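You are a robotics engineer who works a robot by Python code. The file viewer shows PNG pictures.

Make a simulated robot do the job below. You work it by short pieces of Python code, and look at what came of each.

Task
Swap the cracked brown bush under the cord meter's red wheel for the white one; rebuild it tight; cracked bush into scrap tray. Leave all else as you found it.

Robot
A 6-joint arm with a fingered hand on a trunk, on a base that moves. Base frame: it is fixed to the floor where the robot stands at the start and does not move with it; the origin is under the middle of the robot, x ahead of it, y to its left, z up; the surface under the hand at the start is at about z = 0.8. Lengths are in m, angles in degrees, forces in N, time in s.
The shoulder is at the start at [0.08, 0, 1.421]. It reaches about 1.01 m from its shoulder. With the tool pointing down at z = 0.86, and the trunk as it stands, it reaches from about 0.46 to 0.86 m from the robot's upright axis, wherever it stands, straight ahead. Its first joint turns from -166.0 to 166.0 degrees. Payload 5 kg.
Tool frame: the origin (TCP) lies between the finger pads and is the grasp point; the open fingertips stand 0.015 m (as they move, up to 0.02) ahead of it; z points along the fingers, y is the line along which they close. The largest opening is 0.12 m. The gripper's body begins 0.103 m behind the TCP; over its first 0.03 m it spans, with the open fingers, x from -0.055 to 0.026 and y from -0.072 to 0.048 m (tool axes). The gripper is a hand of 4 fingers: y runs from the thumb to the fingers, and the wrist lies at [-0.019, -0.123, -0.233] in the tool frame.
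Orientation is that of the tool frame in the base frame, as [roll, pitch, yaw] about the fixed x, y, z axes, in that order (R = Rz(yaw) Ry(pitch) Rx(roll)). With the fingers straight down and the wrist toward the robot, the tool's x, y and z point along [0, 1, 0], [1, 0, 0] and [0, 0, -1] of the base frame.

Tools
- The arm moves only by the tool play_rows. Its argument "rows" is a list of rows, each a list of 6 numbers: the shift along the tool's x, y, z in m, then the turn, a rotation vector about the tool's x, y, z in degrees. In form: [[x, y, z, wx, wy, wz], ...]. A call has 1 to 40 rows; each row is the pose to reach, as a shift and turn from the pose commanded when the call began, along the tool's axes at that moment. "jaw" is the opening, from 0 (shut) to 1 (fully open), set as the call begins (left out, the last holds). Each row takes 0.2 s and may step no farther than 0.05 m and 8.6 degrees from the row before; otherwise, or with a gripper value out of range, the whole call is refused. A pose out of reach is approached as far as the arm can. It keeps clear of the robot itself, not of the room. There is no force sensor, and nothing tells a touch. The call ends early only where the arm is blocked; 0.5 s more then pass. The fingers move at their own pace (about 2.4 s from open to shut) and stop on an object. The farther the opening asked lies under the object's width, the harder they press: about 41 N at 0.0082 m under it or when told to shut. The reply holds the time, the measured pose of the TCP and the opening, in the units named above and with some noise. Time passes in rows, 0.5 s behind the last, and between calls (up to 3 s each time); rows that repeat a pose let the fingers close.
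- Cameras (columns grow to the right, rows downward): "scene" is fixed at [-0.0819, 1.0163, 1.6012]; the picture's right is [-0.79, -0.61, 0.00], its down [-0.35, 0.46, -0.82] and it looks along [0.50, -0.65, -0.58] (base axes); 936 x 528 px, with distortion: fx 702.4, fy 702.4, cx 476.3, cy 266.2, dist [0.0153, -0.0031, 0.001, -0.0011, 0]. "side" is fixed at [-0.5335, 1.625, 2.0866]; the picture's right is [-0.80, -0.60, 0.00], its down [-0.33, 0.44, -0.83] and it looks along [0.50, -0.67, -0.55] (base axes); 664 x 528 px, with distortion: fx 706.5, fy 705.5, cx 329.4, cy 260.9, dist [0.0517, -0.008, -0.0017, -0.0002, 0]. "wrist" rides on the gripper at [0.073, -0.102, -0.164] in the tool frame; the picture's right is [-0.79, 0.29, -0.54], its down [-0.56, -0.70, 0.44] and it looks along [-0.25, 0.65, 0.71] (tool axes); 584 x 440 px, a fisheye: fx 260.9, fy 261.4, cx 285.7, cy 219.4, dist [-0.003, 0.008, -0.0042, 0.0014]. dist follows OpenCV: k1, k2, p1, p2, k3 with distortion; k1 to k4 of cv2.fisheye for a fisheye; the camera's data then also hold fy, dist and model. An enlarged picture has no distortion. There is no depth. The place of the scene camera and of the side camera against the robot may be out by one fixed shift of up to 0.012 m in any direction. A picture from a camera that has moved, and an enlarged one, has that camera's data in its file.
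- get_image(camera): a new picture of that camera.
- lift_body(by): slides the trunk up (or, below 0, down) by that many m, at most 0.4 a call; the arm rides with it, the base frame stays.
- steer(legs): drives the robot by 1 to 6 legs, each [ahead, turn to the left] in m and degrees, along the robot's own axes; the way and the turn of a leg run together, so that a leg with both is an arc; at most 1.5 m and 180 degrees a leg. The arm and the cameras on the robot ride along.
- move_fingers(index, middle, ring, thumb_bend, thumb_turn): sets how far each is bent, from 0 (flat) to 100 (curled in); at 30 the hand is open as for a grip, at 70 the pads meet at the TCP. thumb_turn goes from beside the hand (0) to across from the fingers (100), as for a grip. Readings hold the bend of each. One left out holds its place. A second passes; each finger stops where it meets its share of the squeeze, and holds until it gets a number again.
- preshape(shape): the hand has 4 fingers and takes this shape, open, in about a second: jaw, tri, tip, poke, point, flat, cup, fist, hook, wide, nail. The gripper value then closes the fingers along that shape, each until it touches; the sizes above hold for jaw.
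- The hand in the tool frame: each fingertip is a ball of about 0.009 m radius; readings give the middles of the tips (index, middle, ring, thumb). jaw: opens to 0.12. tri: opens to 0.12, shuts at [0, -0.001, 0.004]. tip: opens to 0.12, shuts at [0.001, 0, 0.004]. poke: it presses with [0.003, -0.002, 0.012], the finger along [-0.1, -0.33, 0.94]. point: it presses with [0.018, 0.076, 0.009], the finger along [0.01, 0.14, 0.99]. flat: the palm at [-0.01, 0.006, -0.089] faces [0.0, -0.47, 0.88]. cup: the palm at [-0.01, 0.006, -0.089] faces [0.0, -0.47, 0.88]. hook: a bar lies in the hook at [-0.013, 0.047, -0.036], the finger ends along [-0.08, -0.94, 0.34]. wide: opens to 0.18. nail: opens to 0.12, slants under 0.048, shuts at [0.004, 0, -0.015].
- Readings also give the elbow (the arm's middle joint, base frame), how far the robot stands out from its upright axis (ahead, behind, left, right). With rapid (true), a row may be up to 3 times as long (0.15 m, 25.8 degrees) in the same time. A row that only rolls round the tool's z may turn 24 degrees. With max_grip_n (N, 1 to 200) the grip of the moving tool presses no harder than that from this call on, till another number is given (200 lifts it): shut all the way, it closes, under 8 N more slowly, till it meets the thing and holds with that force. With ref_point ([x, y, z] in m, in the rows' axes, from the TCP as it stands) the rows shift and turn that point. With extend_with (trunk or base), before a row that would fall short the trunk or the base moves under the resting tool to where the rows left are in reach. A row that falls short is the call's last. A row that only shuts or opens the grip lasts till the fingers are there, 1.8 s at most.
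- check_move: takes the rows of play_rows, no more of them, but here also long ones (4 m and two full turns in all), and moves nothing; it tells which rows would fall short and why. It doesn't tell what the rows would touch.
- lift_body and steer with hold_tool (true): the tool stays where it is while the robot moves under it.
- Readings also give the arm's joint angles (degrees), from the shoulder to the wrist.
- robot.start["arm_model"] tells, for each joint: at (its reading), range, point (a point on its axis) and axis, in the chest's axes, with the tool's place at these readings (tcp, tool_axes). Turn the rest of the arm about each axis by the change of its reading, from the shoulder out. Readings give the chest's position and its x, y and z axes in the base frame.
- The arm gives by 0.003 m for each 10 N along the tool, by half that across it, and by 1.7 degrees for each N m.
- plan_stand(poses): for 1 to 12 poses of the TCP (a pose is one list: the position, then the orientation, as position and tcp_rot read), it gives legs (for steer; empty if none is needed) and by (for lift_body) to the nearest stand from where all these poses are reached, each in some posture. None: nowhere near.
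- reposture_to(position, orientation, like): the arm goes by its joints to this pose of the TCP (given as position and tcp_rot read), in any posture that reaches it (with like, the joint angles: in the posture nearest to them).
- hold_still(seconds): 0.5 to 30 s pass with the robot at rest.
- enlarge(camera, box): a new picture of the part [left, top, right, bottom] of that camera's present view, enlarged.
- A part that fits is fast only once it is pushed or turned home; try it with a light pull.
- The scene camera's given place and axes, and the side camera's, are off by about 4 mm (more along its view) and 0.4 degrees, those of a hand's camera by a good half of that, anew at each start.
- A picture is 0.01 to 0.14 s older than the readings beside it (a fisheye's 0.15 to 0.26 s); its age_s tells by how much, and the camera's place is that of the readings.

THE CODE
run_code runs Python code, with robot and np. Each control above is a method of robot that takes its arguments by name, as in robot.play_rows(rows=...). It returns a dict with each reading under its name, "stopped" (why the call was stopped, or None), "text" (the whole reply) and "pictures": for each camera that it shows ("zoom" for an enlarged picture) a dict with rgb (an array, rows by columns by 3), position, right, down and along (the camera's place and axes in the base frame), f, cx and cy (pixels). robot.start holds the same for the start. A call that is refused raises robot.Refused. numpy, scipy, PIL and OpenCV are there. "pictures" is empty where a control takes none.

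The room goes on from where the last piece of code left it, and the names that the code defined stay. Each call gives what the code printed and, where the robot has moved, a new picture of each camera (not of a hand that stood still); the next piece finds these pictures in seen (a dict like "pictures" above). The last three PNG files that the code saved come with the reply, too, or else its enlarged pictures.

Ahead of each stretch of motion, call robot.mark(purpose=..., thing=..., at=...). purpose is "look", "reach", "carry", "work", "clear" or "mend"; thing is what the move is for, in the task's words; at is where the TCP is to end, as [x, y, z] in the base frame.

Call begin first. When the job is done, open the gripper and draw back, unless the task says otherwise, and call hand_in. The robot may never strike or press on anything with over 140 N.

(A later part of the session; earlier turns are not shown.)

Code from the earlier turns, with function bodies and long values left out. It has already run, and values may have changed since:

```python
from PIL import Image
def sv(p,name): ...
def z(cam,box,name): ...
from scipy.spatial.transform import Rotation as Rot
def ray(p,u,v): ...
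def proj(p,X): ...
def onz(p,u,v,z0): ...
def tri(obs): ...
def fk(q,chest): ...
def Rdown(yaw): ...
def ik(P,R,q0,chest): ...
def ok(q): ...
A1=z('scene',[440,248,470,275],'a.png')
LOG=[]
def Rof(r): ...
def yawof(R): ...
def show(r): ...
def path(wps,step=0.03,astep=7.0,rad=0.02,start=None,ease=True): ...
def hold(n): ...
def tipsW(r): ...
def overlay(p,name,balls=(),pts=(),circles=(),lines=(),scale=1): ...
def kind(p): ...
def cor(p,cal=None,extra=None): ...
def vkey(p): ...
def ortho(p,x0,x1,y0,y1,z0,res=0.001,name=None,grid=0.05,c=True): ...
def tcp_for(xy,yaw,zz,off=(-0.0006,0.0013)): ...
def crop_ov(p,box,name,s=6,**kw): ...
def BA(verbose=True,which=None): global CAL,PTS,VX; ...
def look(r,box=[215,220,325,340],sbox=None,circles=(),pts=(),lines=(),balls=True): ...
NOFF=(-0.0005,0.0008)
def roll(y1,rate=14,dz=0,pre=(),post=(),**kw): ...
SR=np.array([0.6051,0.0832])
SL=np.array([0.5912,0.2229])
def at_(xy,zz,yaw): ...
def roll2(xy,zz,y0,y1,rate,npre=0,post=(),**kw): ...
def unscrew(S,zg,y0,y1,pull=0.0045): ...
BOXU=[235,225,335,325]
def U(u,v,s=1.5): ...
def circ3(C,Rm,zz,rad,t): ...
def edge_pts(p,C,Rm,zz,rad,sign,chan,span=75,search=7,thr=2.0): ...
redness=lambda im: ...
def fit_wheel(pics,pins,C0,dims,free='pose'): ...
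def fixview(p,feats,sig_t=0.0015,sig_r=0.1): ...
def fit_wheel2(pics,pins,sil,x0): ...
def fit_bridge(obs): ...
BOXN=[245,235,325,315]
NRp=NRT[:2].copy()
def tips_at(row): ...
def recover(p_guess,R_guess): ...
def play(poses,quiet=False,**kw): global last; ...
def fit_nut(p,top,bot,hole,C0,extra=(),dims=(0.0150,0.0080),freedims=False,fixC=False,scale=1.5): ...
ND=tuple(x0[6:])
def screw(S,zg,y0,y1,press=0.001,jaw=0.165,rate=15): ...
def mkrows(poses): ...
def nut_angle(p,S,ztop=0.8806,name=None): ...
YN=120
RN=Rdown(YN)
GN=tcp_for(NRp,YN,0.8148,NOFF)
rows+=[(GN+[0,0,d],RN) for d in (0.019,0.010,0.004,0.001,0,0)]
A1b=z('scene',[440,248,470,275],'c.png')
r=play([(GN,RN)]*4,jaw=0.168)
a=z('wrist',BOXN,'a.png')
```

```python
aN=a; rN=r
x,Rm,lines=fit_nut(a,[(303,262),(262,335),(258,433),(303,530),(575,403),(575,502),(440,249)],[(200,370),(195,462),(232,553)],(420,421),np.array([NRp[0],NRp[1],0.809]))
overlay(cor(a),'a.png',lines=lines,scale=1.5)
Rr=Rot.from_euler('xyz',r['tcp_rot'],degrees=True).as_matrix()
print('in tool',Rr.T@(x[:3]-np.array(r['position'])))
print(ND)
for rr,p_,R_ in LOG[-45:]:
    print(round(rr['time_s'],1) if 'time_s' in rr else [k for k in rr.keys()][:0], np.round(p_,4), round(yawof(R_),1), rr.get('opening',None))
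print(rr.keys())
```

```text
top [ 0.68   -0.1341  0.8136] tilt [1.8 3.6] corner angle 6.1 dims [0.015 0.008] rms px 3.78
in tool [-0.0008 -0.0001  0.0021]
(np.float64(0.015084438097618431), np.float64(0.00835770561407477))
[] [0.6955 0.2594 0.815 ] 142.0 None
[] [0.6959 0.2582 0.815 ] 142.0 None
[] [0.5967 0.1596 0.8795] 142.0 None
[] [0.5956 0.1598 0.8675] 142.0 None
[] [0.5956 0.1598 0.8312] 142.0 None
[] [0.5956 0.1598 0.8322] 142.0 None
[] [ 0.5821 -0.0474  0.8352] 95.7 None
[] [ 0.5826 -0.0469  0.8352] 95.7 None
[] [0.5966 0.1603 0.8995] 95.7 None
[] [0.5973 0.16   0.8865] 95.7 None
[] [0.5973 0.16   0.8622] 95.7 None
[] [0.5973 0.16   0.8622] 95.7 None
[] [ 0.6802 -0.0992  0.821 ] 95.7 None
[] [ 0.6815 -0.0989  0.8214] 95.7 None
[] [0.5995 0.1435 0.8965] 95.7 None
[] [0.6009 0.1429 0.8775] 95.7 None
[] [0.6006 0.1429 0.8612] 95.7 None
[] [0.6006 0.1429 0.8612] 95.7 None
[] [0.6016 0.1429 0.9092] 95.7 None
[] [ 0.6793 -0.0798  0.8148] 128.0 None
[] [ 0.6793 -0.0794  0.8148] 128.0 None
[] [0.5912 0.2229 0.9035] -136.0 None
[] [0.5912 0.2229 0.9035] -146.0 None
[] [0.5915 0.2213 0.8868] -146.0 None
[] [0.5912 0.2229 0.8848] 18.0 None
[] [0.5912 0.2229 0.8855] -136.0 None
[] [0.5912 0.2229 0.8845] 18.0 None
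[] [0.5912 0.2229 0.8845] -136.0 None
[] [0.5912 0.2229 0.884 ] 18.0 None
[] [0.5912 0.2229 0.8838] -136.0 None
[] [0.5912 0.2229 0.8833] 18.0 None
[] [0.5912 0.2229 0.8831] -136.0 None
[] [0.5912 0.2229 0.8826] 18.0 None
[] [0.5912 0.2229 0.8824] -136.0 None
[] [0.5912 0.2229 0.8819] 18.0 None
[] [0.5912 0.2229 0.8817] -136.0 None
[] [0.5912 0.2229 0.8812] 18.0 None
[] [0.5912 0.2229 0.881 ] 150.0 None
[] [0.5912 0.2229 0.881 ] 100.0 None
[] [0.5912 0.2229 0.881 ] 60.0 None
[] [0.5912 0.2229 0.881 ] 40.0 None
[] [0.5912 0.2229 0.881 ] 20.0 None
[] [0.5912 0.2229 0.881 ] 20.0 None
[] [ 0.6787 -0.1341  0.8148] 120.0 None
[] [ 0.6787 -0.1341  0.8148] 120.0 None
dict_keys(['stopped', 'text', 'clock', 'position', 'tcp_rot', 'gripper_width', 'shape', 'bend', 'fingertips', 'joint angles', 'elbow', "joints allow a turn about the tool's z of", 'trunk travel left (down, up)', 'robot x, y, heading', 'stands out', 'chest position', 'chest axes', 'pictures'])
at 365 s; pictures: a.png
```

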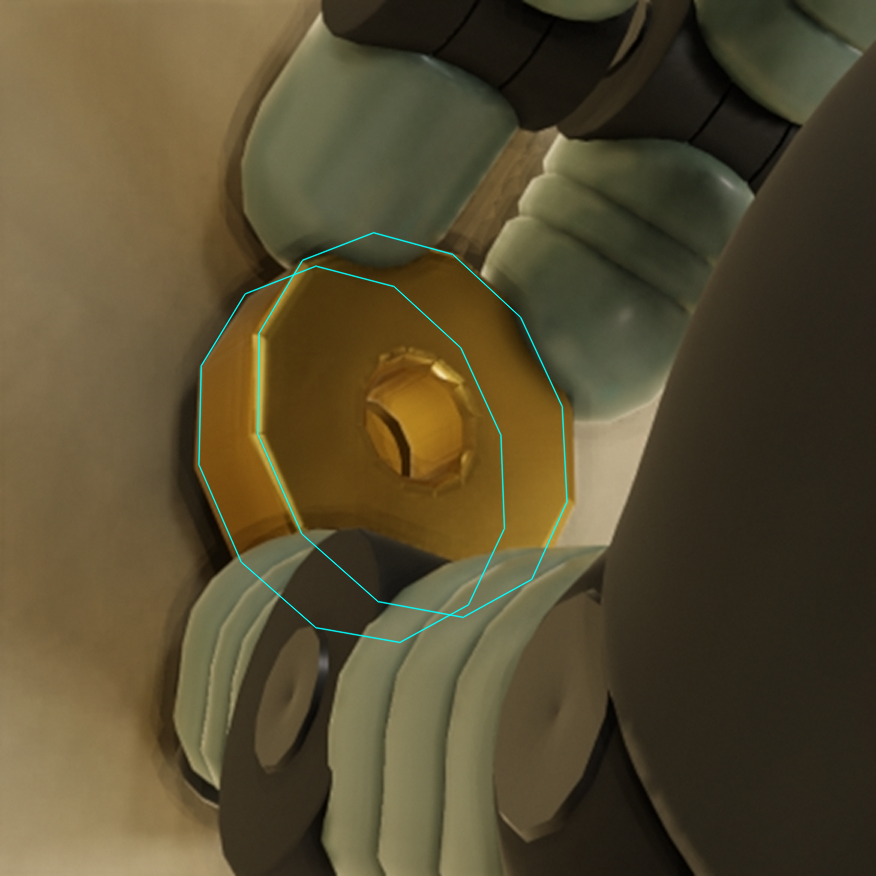

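```python
robot.mark(purpose="carry",thing="right nut",at=[SR[0],SR[1],0.8868])
wps=[(GN+[0,0,0.045],RN),(np.array([0.655,-0.06,0.922]),Rdown(145)),at_((SR[0]+0.002,SR[1]-0.008),0.922,186),at_(SR,0.9035,190)]
P=path(wps,step=0.03,astep=7.5,rad=0.03)
P=P+[P[-1]]*2
print(len(P))
r=play(P)
a,s=look(r,BOXU,circles=[([SR[0],SR[1],0.884],0.004)],balls=False)
```

```text
15
t 368.3 stop None pos [0.6054, 0.0839, 0.9046] rot [179.9, -0.2, -169.9] err mm [0.3 0.7 1.1] erot [0.1 0.2 0.1] w 0.0209
   tips [[0.0106, 0.0179, 0.0048], [-0.013, 0.0189, 0.0043], [-0.0333, -0.0055, -0.0754], [0.0001, -0.0224, 0.0043]] q [3.6, 29.0, 0.0, 76.5, 38.8, -110.7, -91.1] chest [0.0003, -0.0005, 1.4223]
at 368 s; pictures: scene, wrist, side, a.png, b.png
```

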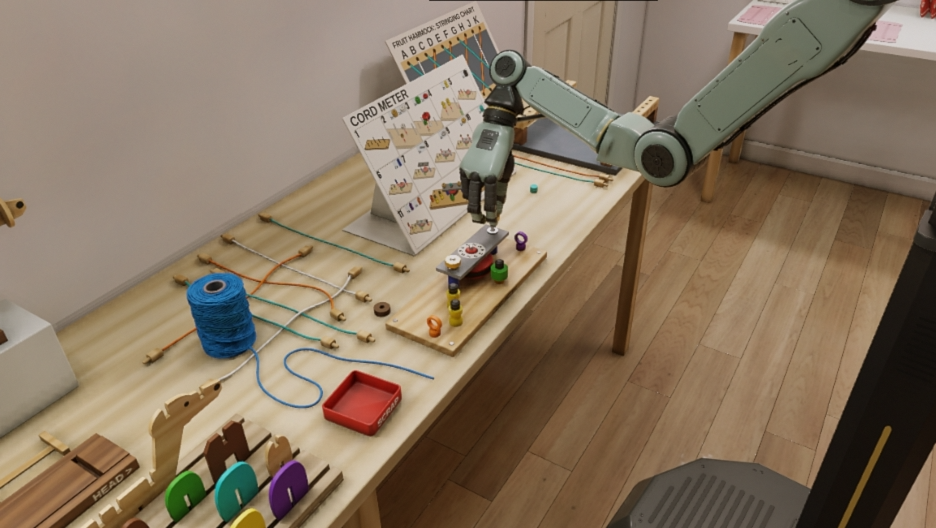

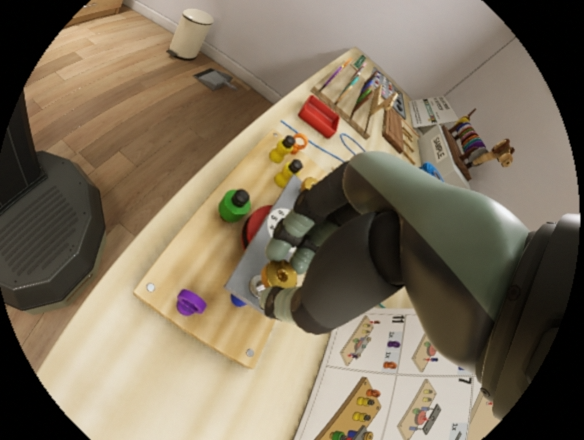

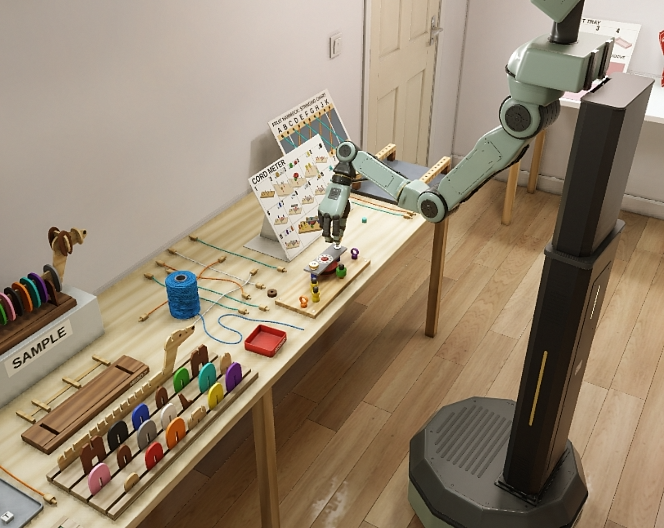

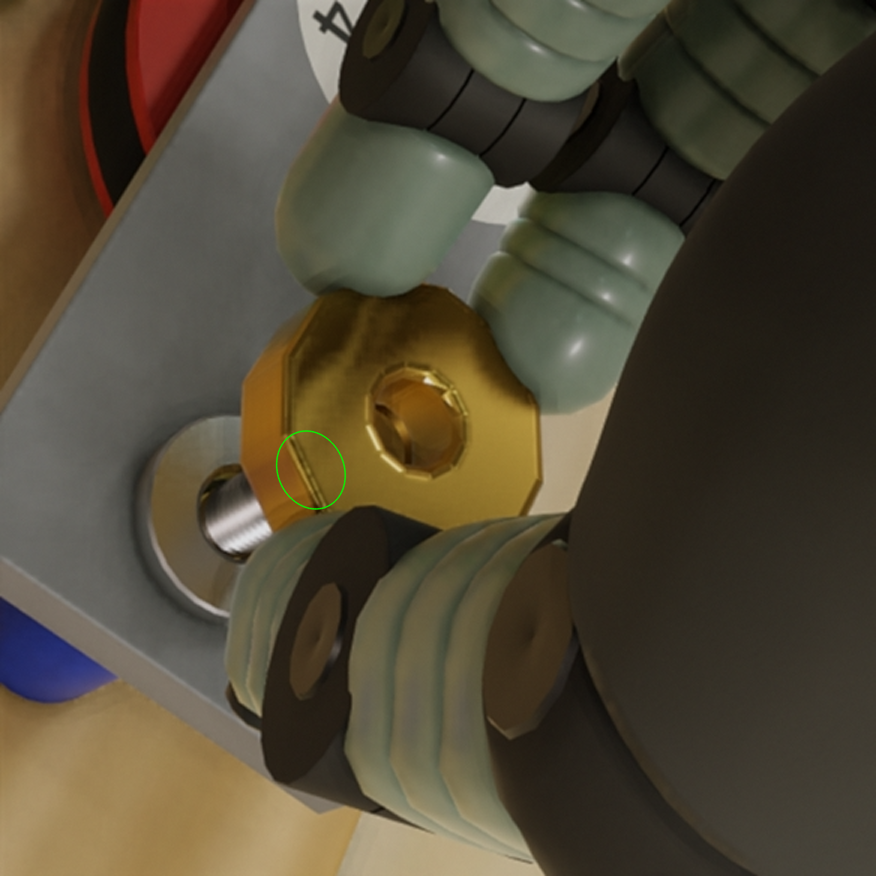

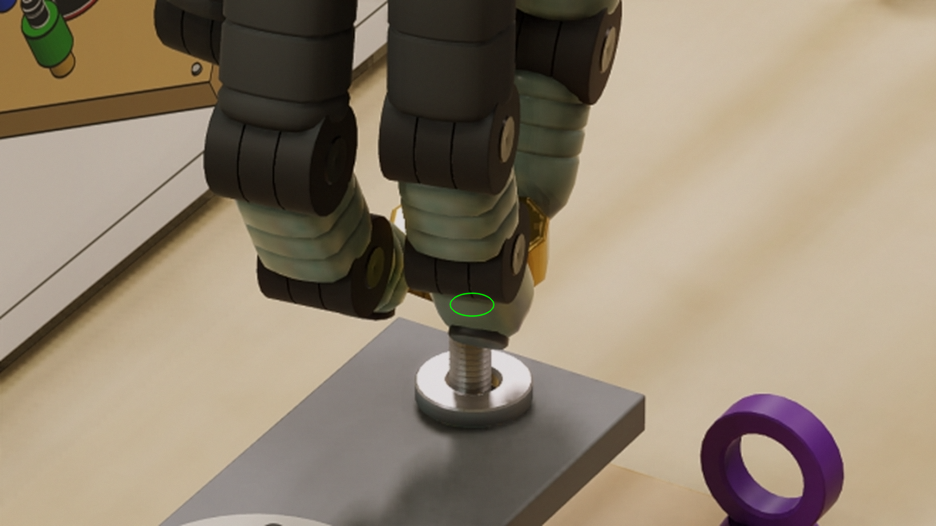

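```python
aH=a; sH=s; rH=r
print({k:np.round(v,4) for k,v in PTS.items()})
x,Rm,lines=fit_nut(aH,[(325,297),(290,355),(286,435),(325,510),(540,405),(541,482),(437,286)],[(243,385),(243,460),(272,530)],(417,421),np.array([SR[0],SR[1],0.9025]))
b=z('wrist',[240,265,285,310],'b.png')
q=cor(b)
L=[]
for zz in (0.8665,0.870,0.874,0.884):
    t=np.linspace(0,2*np.pi,60)[:,None]; L.append(np.array([SR[0],SR[1],zz])+0.004*(np.cos(t)*[1,0,0]+np.sin(t)*[0,1,0]))
overlay(q,'b.png',lines=L,scale=1.5)
w=z('wrist',[120,120,340,380],'c.png')
overlay(cor(w),'c.png',pts=[v for v in PTS.values()],scale=2)
```

```text
{'studR': array([0.6052, 0.0831, 0.8843]), 'studL': array([0.5913, 0.2229, 0.8839]), 'teal': array([0.5974, 0.1601, 0.8825]), 'screwFR': array([0.5296, 0.0293, 0.8164]), 'screwFL': array([0.4978, 0.3444, 0.8166]), 'screwBL': array([0.6156, 0.3566, 0.8162]), 'brFR': array([0.5807, 0.0632, 0.8631]), 'brBL': array([0.6161, 0.2422, 0.8631]), 'brFL': array([0.5629, 0.2368, 0.8633]), 'bush': array([0.6963, 0.2597, 0.812 ]), 'cap': array([0.5368, 0.1538, 0.863 ]), 'capY1': array([0.5267, 0.2971, 0.8626]), 'capY2': array([0.5584, 0.2642, 0.8626]), 'tealT': array([ 0.6906, -0.1962,  0.8141]), 'screwBR': array([0.6475, 0.0411, 0.8163]), 'brBR': array([0.6336, 0.0688, 0.8632]), 'hubpin': array([0.5979, 0.1598, 0.8744])}
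top [0.6066 0.0846 0.9015] tilt [-2.  1.] corner angle 16.8 dims [0.015 0.008] rms px 2.26
at 368 s; pictures: b.png, c.png
```

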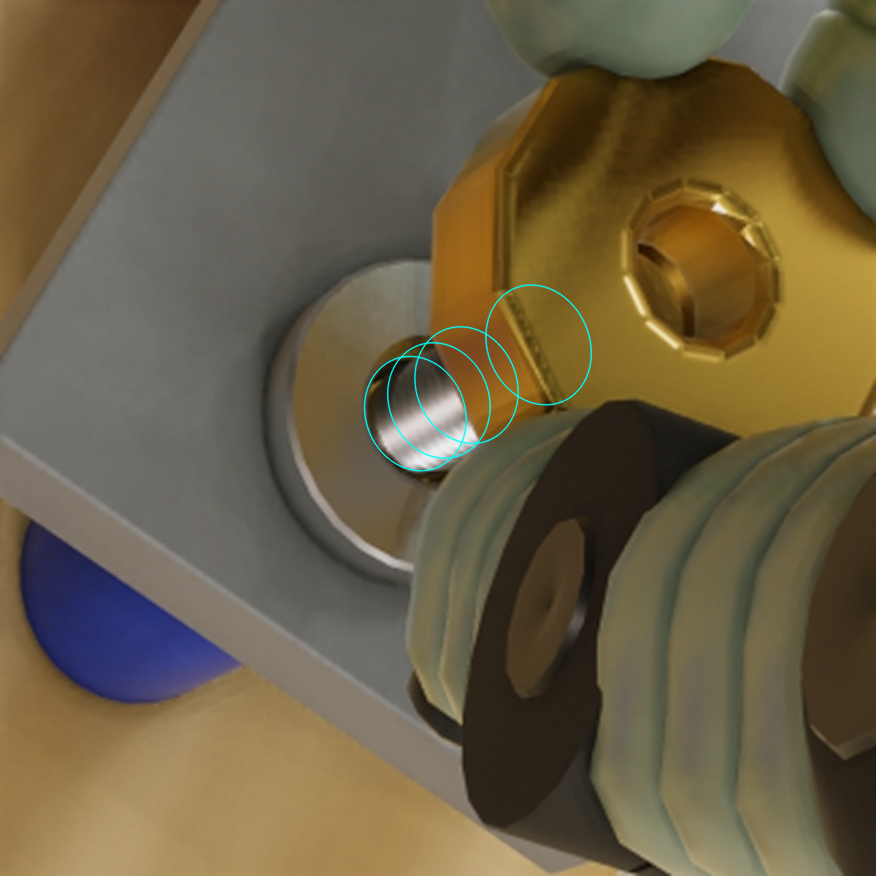

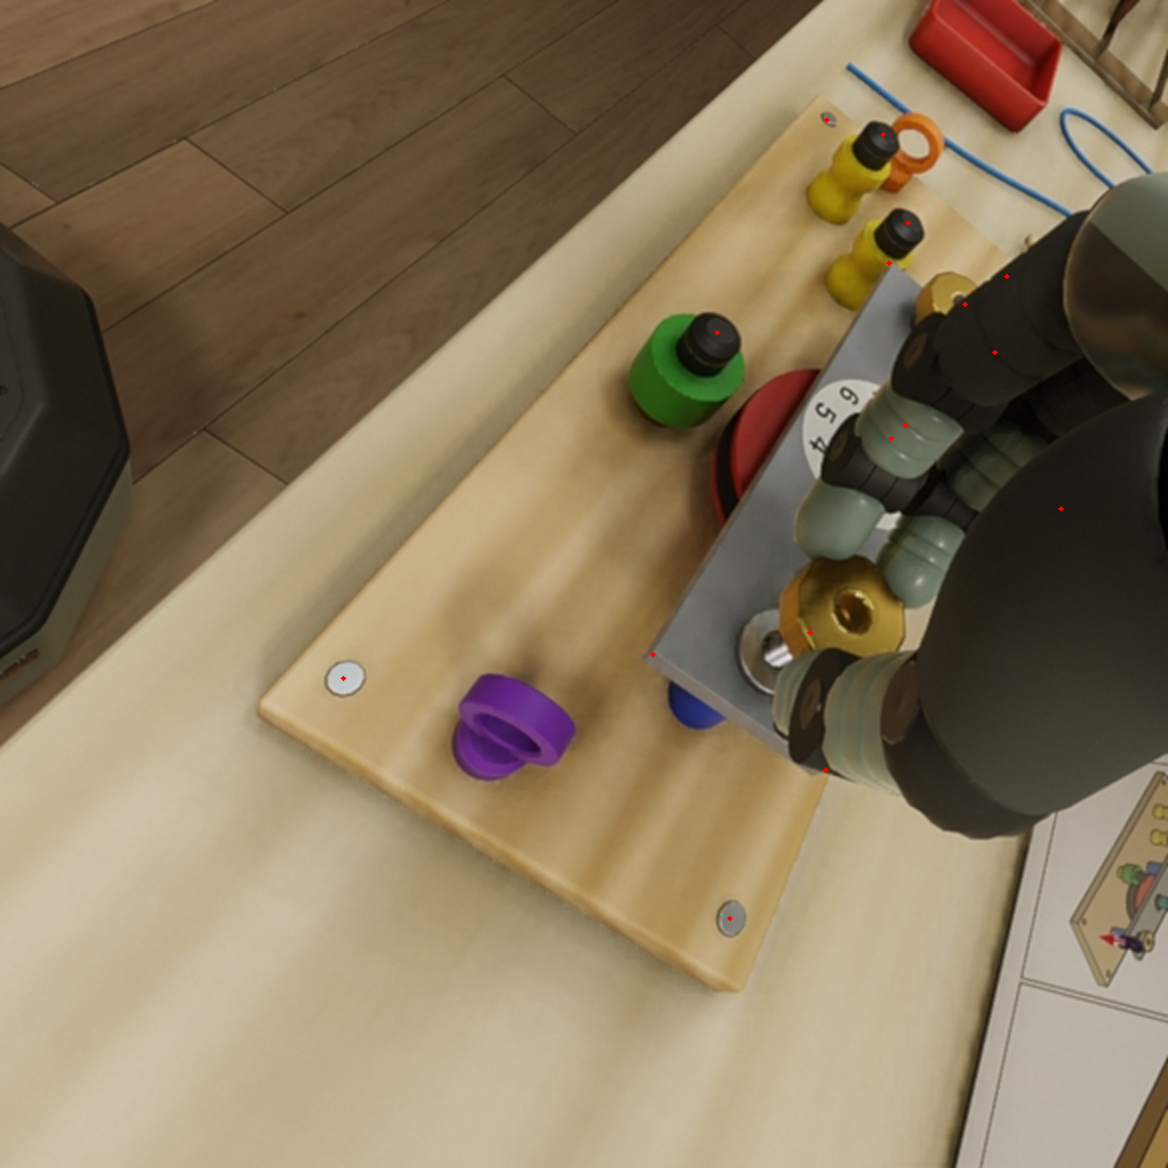

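```python
o,d=ray(cor(b),*U(701,268,1.5))
s2=z('scene',[480,206,504,238],'b.png')
L=[]
for zz in (0.9005,0.9015,0.9025,0.9035,0.9045,0.9055):
    X=o+d*(zz-o[2])/d[2]; print(zz,np.round((X[:2]-SR)*1000,2),np.round(proj(cor(s2),X)[0],1))
t=np.linspace(0,2*np.pi,60)[:,None]
L=[np.array([SR[0],SR[1],zz])+rr*(np.cos(t)*[1,0,0]+np.sin(t)*[0,1,0]) for zz,rr in ((0.8665,0.004),(0.874,0.004),(0.903,0.015))]
overlay(cor(s2),'b.png',lines=L,scale=1.5)
print(s2['rgb'].shape)
```

```text
0.9005 [1.72 1.79] [453.8 163.7]
0.9015 [1.4  1.11] [459.3 155.2]
0.9025 [1.07 0.44] [464.8 146.6]
0.9035 [ 0.74 -0.24] [470.3 138.1]
0.9045 [ 0.42 -0.91] [475.7 129.5]
0.9055 [ 0.09 -1.59] [481.2 121. ]
(526, 936, 3)
at 368 s; pictures: b.png
```

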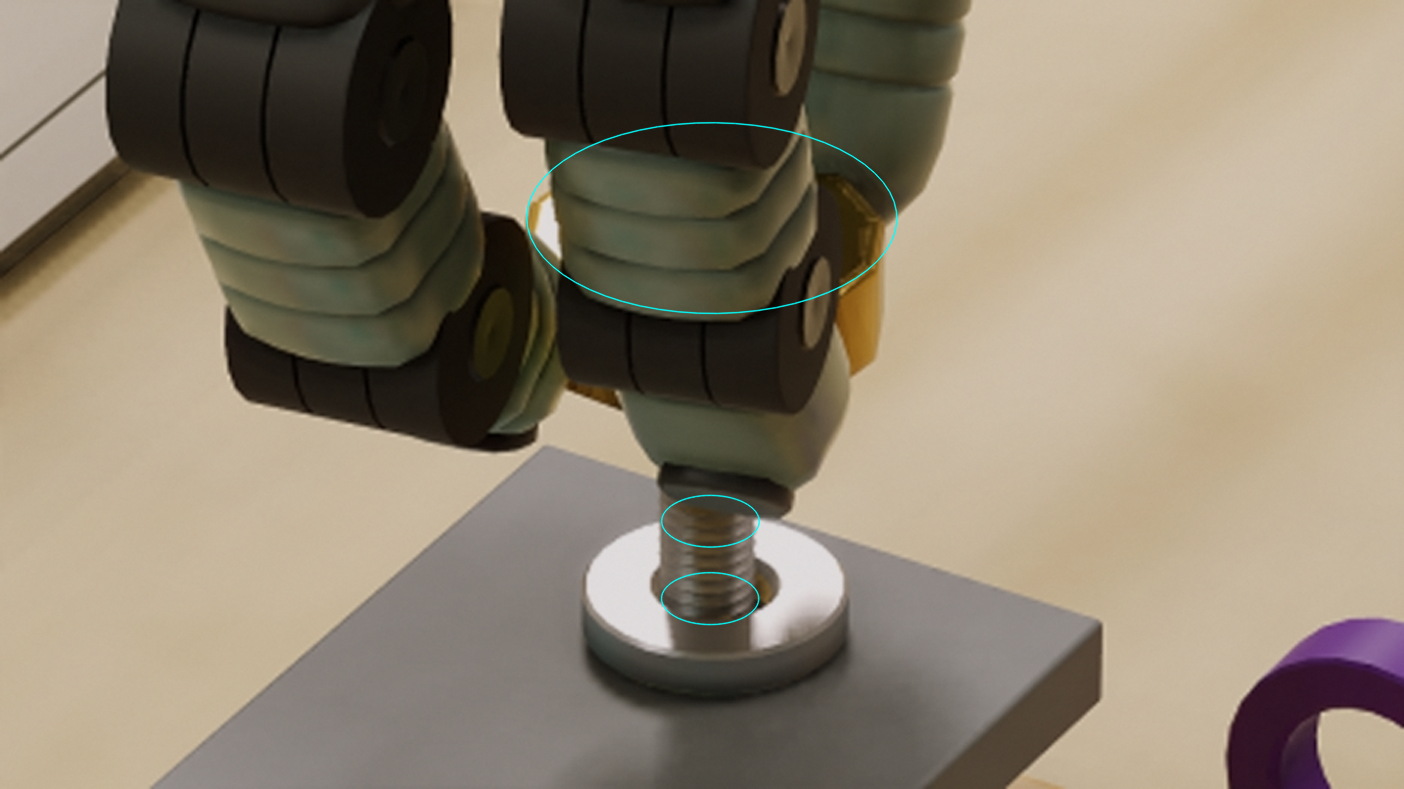

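```python
SRc=np.array(SR)+[-0.0006,0.0003]
P=[at_(SRc,zz,190) for zz in (0.9015,0.8985,0.8955,0.8925,0.8895,0.8875,0.8868,0.8868)]
r=play(P)
a,s=look(r,BOXN,sbox=[476,210,508,242],balls=False)
```

```text
t 370.4 stop None pos [0.6056, 0.0833, 0.8901] rot [179.9, -0.1, -169.9] err mm [ 1.1 -0.2  3.3] erot [0.1 0.1 0.1] w 0.0215
   tips [[0.0104, 0.0173, 0.0043], [-0.0122, 0.0179, 0.0036], [-0.0331, -0.0058, -0.0777], [-0.0001, -0.0203, 0.0038]] q [3.5, 28.5, 0.0, 74.7, 38.2, -108.8, -92.6] chest [0.0005, -0.0009, 1.4222]
at 370 s; pictures: scene, wrist, side, a.png, b.png
```

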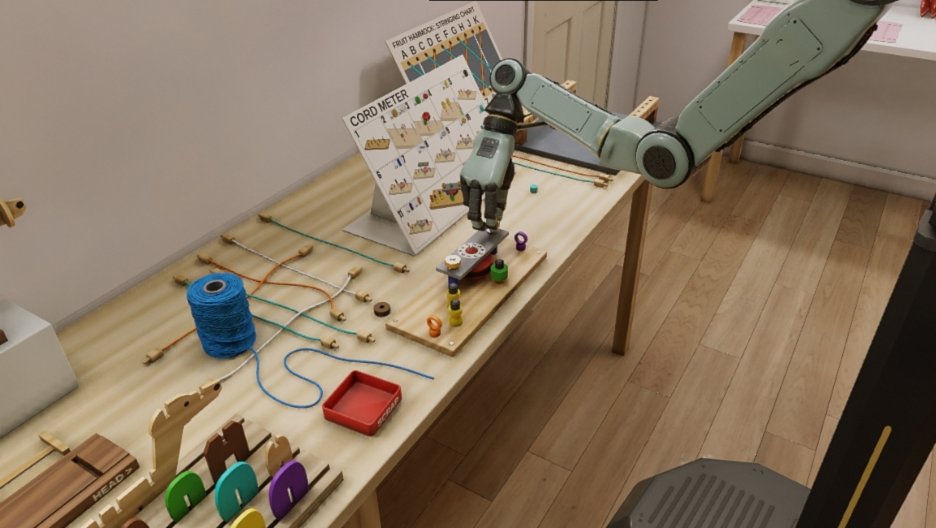

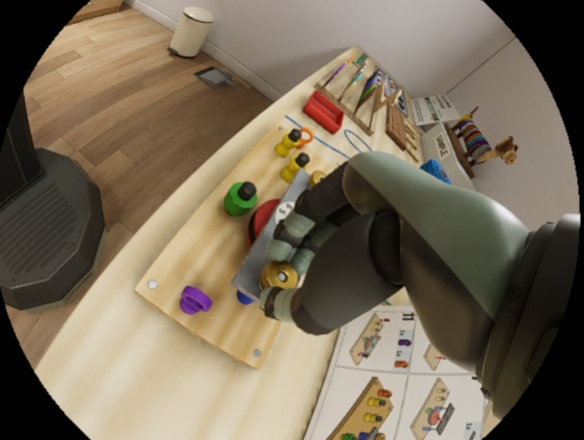

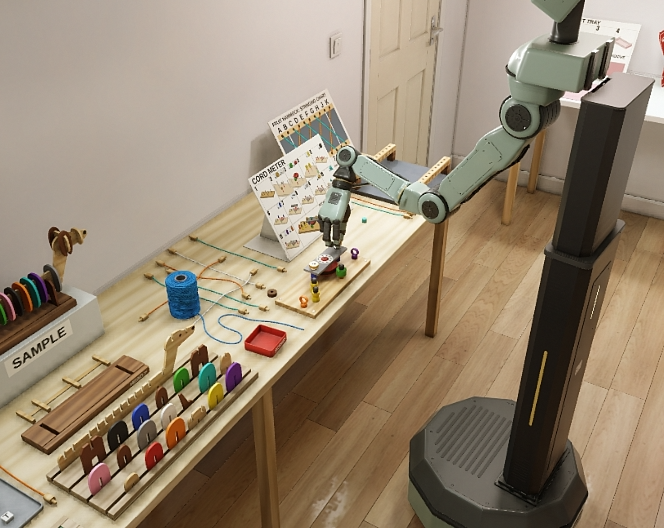

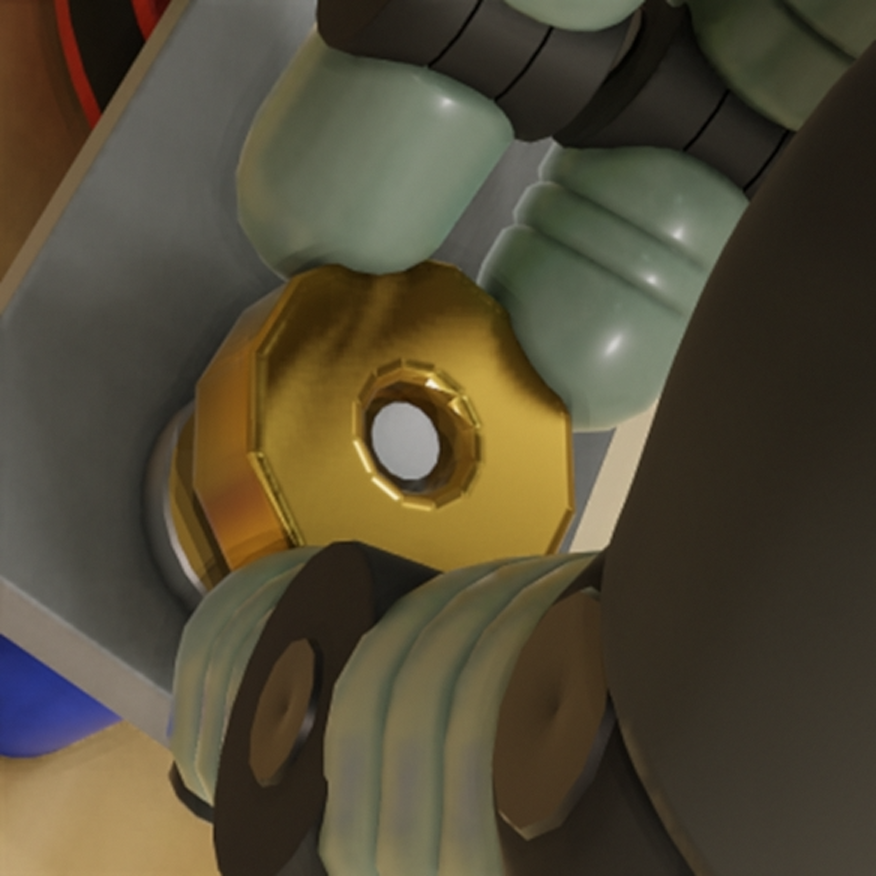

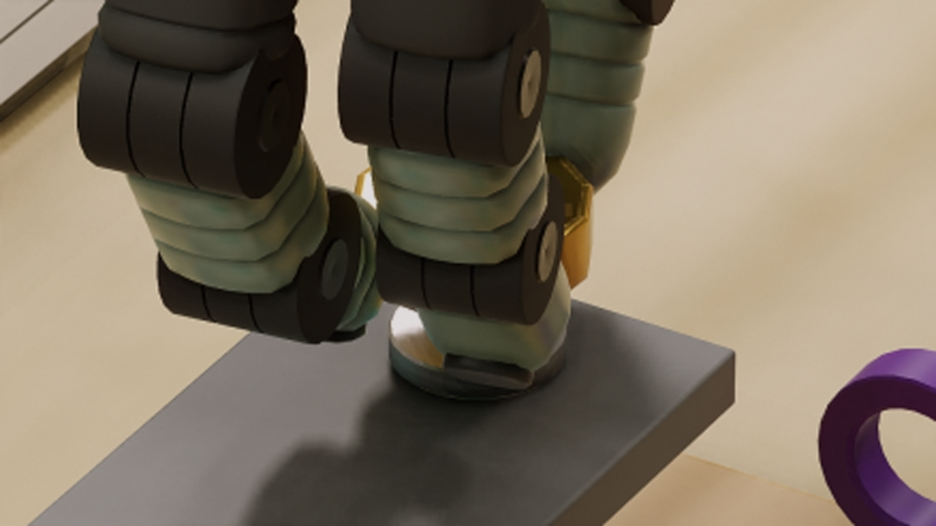

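```python
robot.mark(purpose="work",thing="right nut",at=[SR[0],SR[1],0.8852])
r=roll2(SR,0.8852,190,12,14,npre=[at_(SR,0.8858,190)])
a,s=look(r,BOXN,sbox=[476,210,508,242],balls=False)
```

```text
t 374.1 stop None pos [0.6052, 0.0847, 0.8865] rot [180.0, -0.2, 12.1] err mm [0.1 1.5 1.3] erot [ 0.  -0.2  0.1] w 0.0206
   tips [[0.0124, 0.0178, 0.0047], [-0.0114, 0.0197, 0.0039], [-0.0331, -0.0061, -0.0749], [-0.0001, -0.0203, 0.0038]] q [-22.6, 21.3, 0.0, 86.0, -39.0, -109.8, 87.6] chest [-0.0009, 0.0003, 1.42]
at 374 s; pictures: scene, wrist, side, a.png, b.png
```

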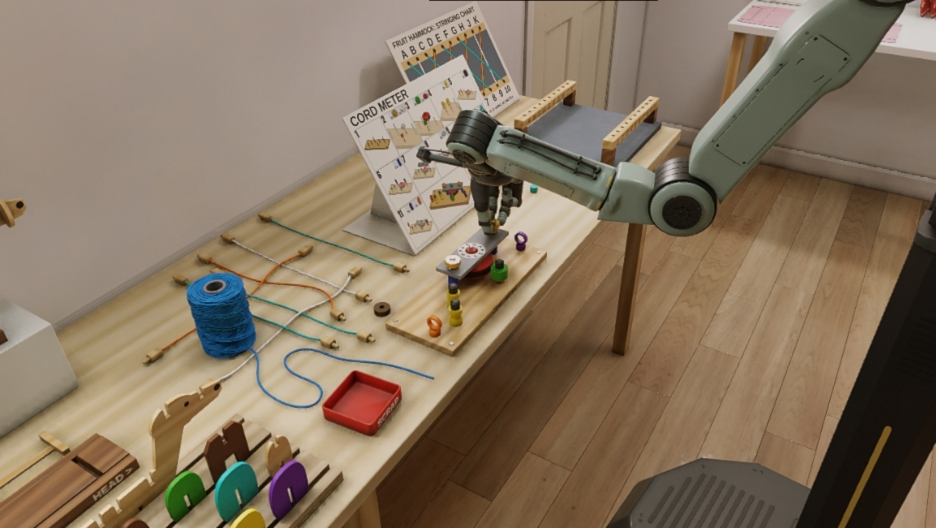

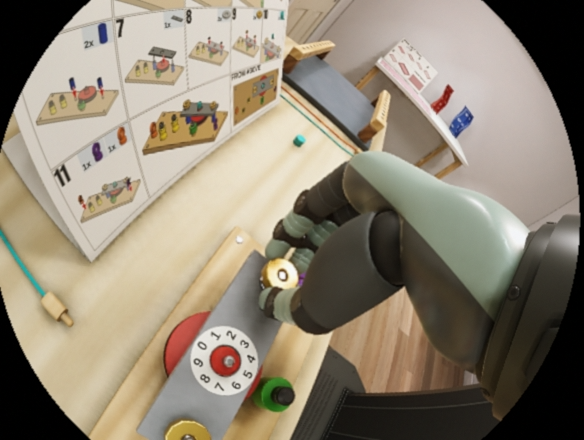

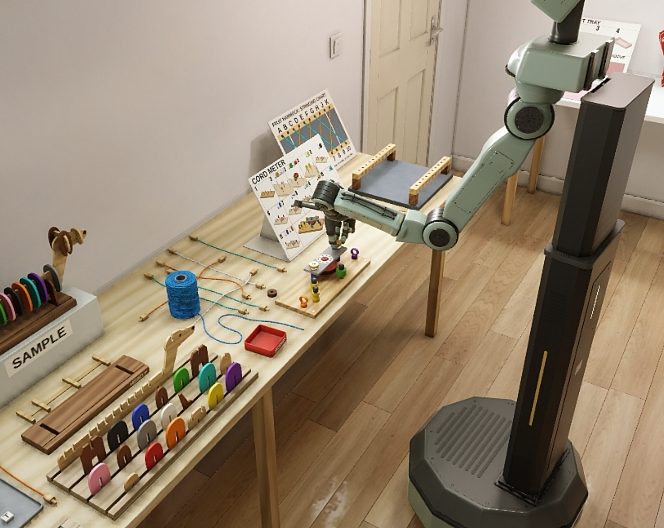

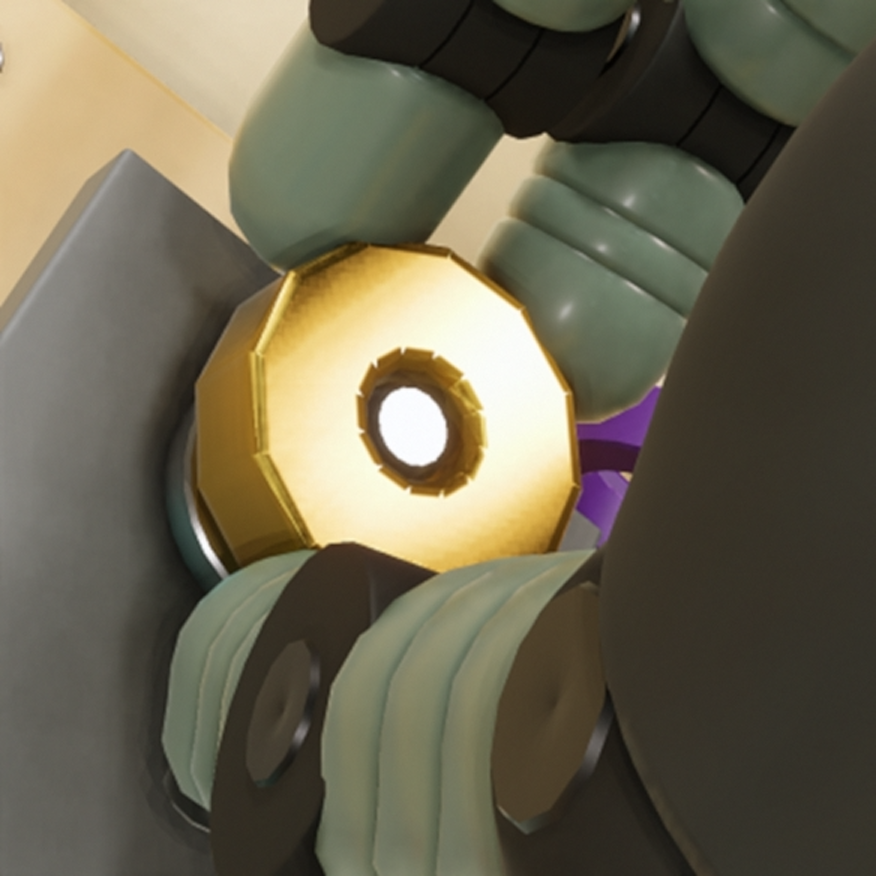

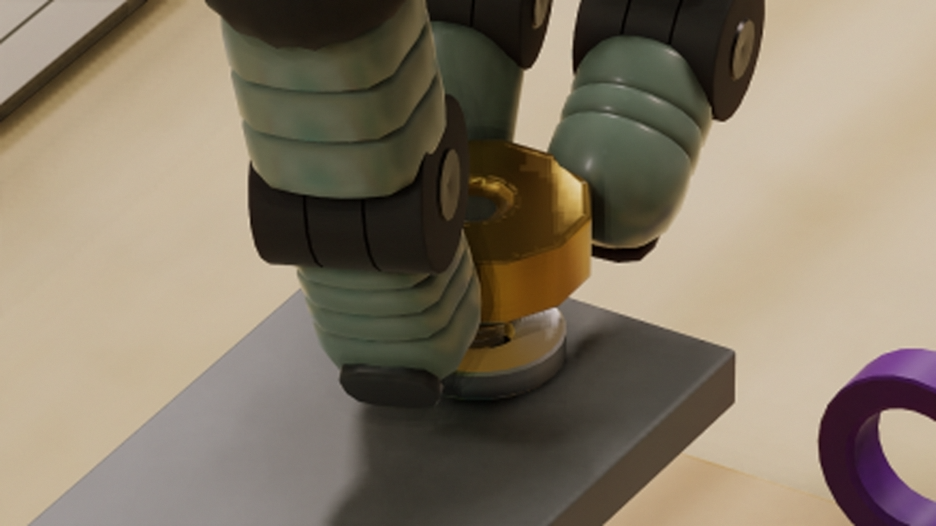

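```python
for k,zg in enumerate((0.8852,0.8845,0.8838)):
    r=screw(SR,zg,198,12,press=0.0005)
    a=z('wrist',BOXN,f's{k}.png'); overlay(cor(a),f's{k}.png',scale=1.5)
```

```text
t 383.3 stop None pos [0.6074, 0.0838, 0.8846] rot [179.5, -0.3, 11.8] err mm [ 2.3  0.6 -0.1] erot [-0.4 -0.4 -0.2] w 0.0223
   tips [[0.0115, 0.016, 0.0041], [-0.0104, 0.0198, 0.0038], [-0.0332, -0.0053, -0.0784], [-0.0004, -0.0214, 0.002]] q [-22.7, 21.4, 0.0, 85.3, -39.4, -109.6, 88.3] chest [-0.0004, 0.0008, 1.4201]
t 392.5 stop None pos [0.6063, 0.0827, 0.8832] rot [179.9, -0.4, 12.0] err mm [ 1.2 -0.5 -0.8] erot [-0.  -0.4 -0. ] w 0.0207
   tips [[0.0123, 0.0165, 0.0046], [-0.0118, 0.018, 0.0038], [-0.0326, -0.0049, -0.0785], [-0.0005, -0.0208, 0.003]] q [-22.6, 21.3, 0.0, 85.5, -39.0, -109.5, 88.2] chest [-0.0008, 0.0003, 1.4201]
t 401.6 stop None pos [0.6072, 0.0843, 0.8827] rot [179.9, -0.2, 11.9] err mm [ 2.1  1.1 -0.6] erot [-0.1 -0.2 -0.1] w 0.0213
   tips [[0.0105, 0.0178, 0.0043], [-0.0101, 0.0197, 0.0054], [-0.0331, -0.0064, -0.0737], [-0.0003, -0.021, 0.0026]] q [-22.6, 21.3, 0.0, 85.4, -39.0, -109.5, 88.2] chest [-0.0005, -0.0002, 1.4201]
at 402 s; pictures: scene, wrist, side, s0.png, s1.png, s2.png
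```

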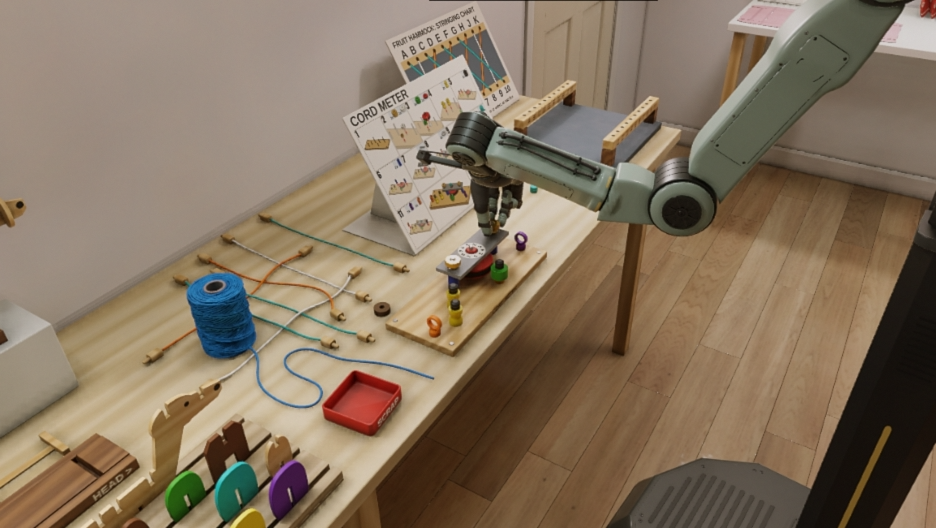

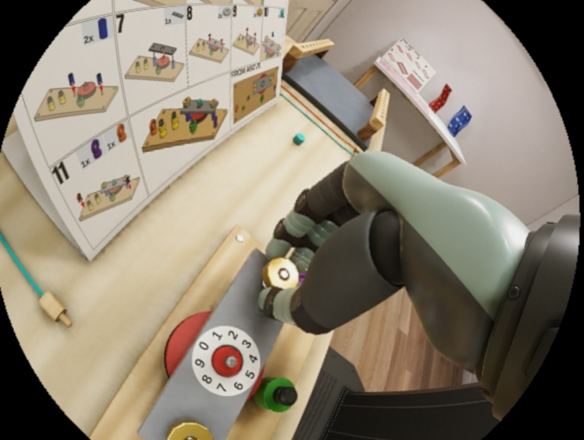

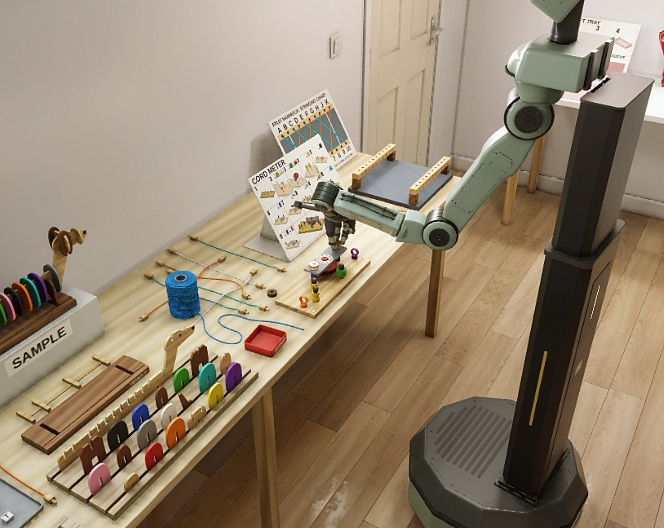

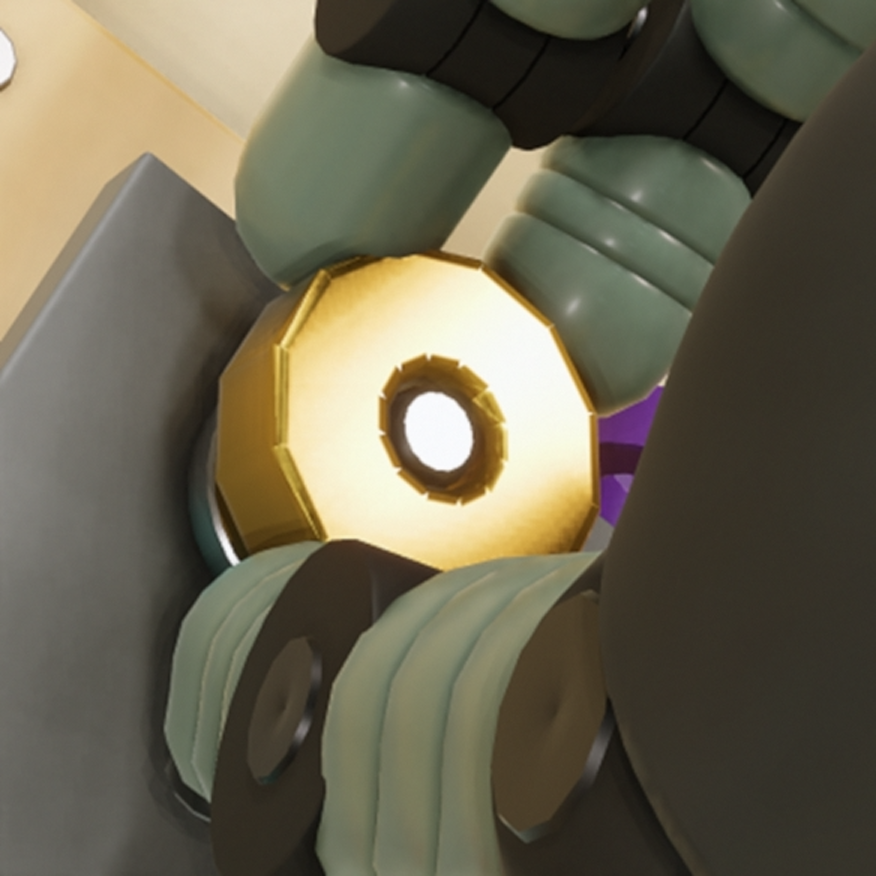

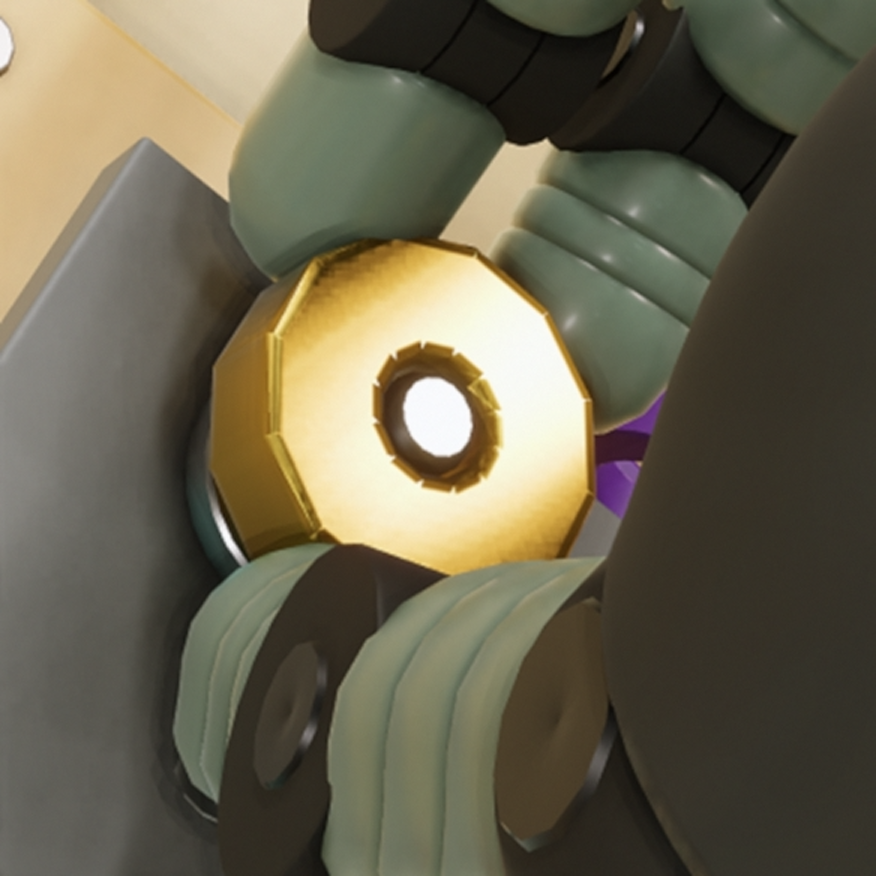

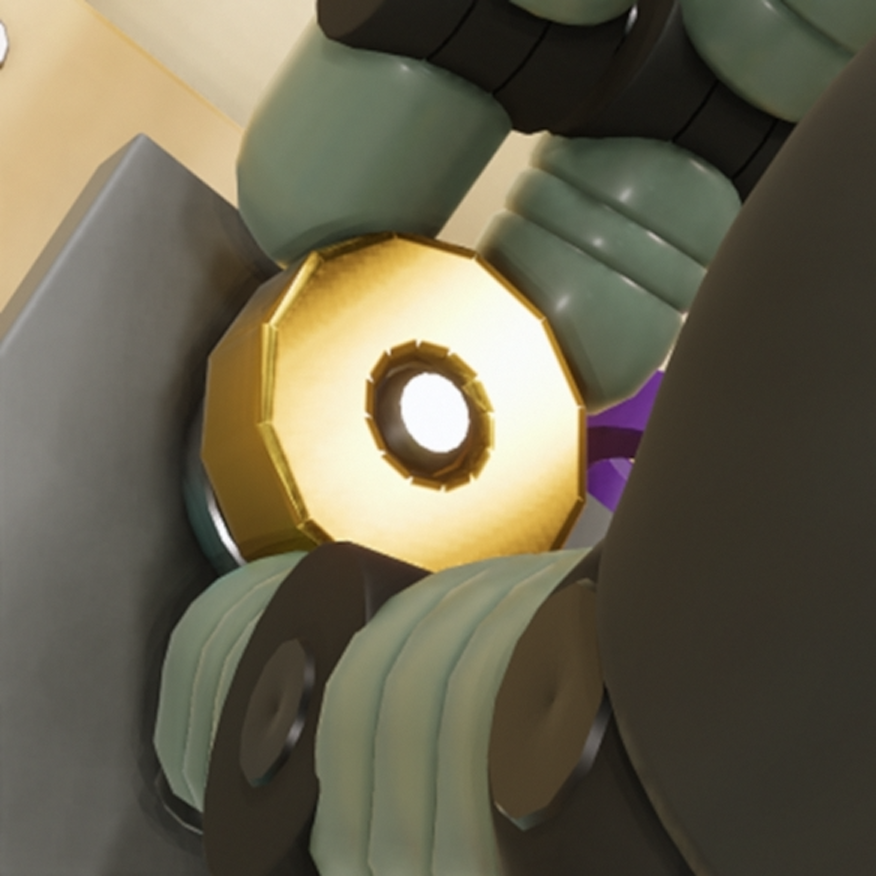

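```python
for k,zg in enumerate((0.8832,0.8826,0.8820)):
    r=screw(SR,zg,198,12,press=0.0005)
    a=z('wrist',BOXN,f's{k}.png'); overlay(cor(a),f's{k}.png',scale=1.5)
print(nut_angle(a,SR,ztop=0.8813))
```

```text
t 410.5 stop None pos [0.6062, 0.084, 0.8817] rot [179.6, -0.1, 11.5] err mm [ 1.1  0.8 -1. ] erot [-0.4 -0.2 -0.5] w 0.0216
   tips [[0.011, 0.0173, 0.0051], [-0.0105, 0.0187, 0.004], [-0.0325, -0.0045, -0.0776], [0.0002, -0.0209, 0.0038]] q [-22.6, 21.5, 0.0, 84.9, -39.2, -109.6, 88.6] chest [-0.0004, 0.0005, 1.4201]
t 419.6 stop None pos [0.607, 0.0837, 0.8819] rot [179.8, -0.1, 11.9] err mm [ 1.9  0.5 -0.2] erot [-0.2 -0.1 -0.1] w 0.0228
   tips [[0.0123, 0.017, 0.0035], [-0.0111, 0.019, 0.0037], [-0.0342, -0.005, -0.0778], [0.0017, -0.0205, 0.0028]] q [-22.6, 21.4, 0.0, 85.2, -39.0, -109.4, 88.2] chest [0.0017, 0.0001, 1.4203]
t 428.7 stop None pos [0.6072, 0.0838, 0.8811] rot [179.7, -0.5, 12.1] err mm [ 2.1  0.6 -0.4] erot [-0.2 -0.6  0.1] w 0.0227
   tips [[0.0103, 0.0181, 0.0041], [-0.0109, 0.0191, 0.0034], [-0.0331, -0.0049, -0.0776], [0.0009, -0.0209, 0.0029]] q [-22.7, 21.0, 0.0, 85.4, -39.1, -109.1, 88.5] chest [0.0005, 0.0013, 1.4197]
5.6
at 429 s; pictures: scene, wrist, side, s0.png, s1.png, s2.png
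```

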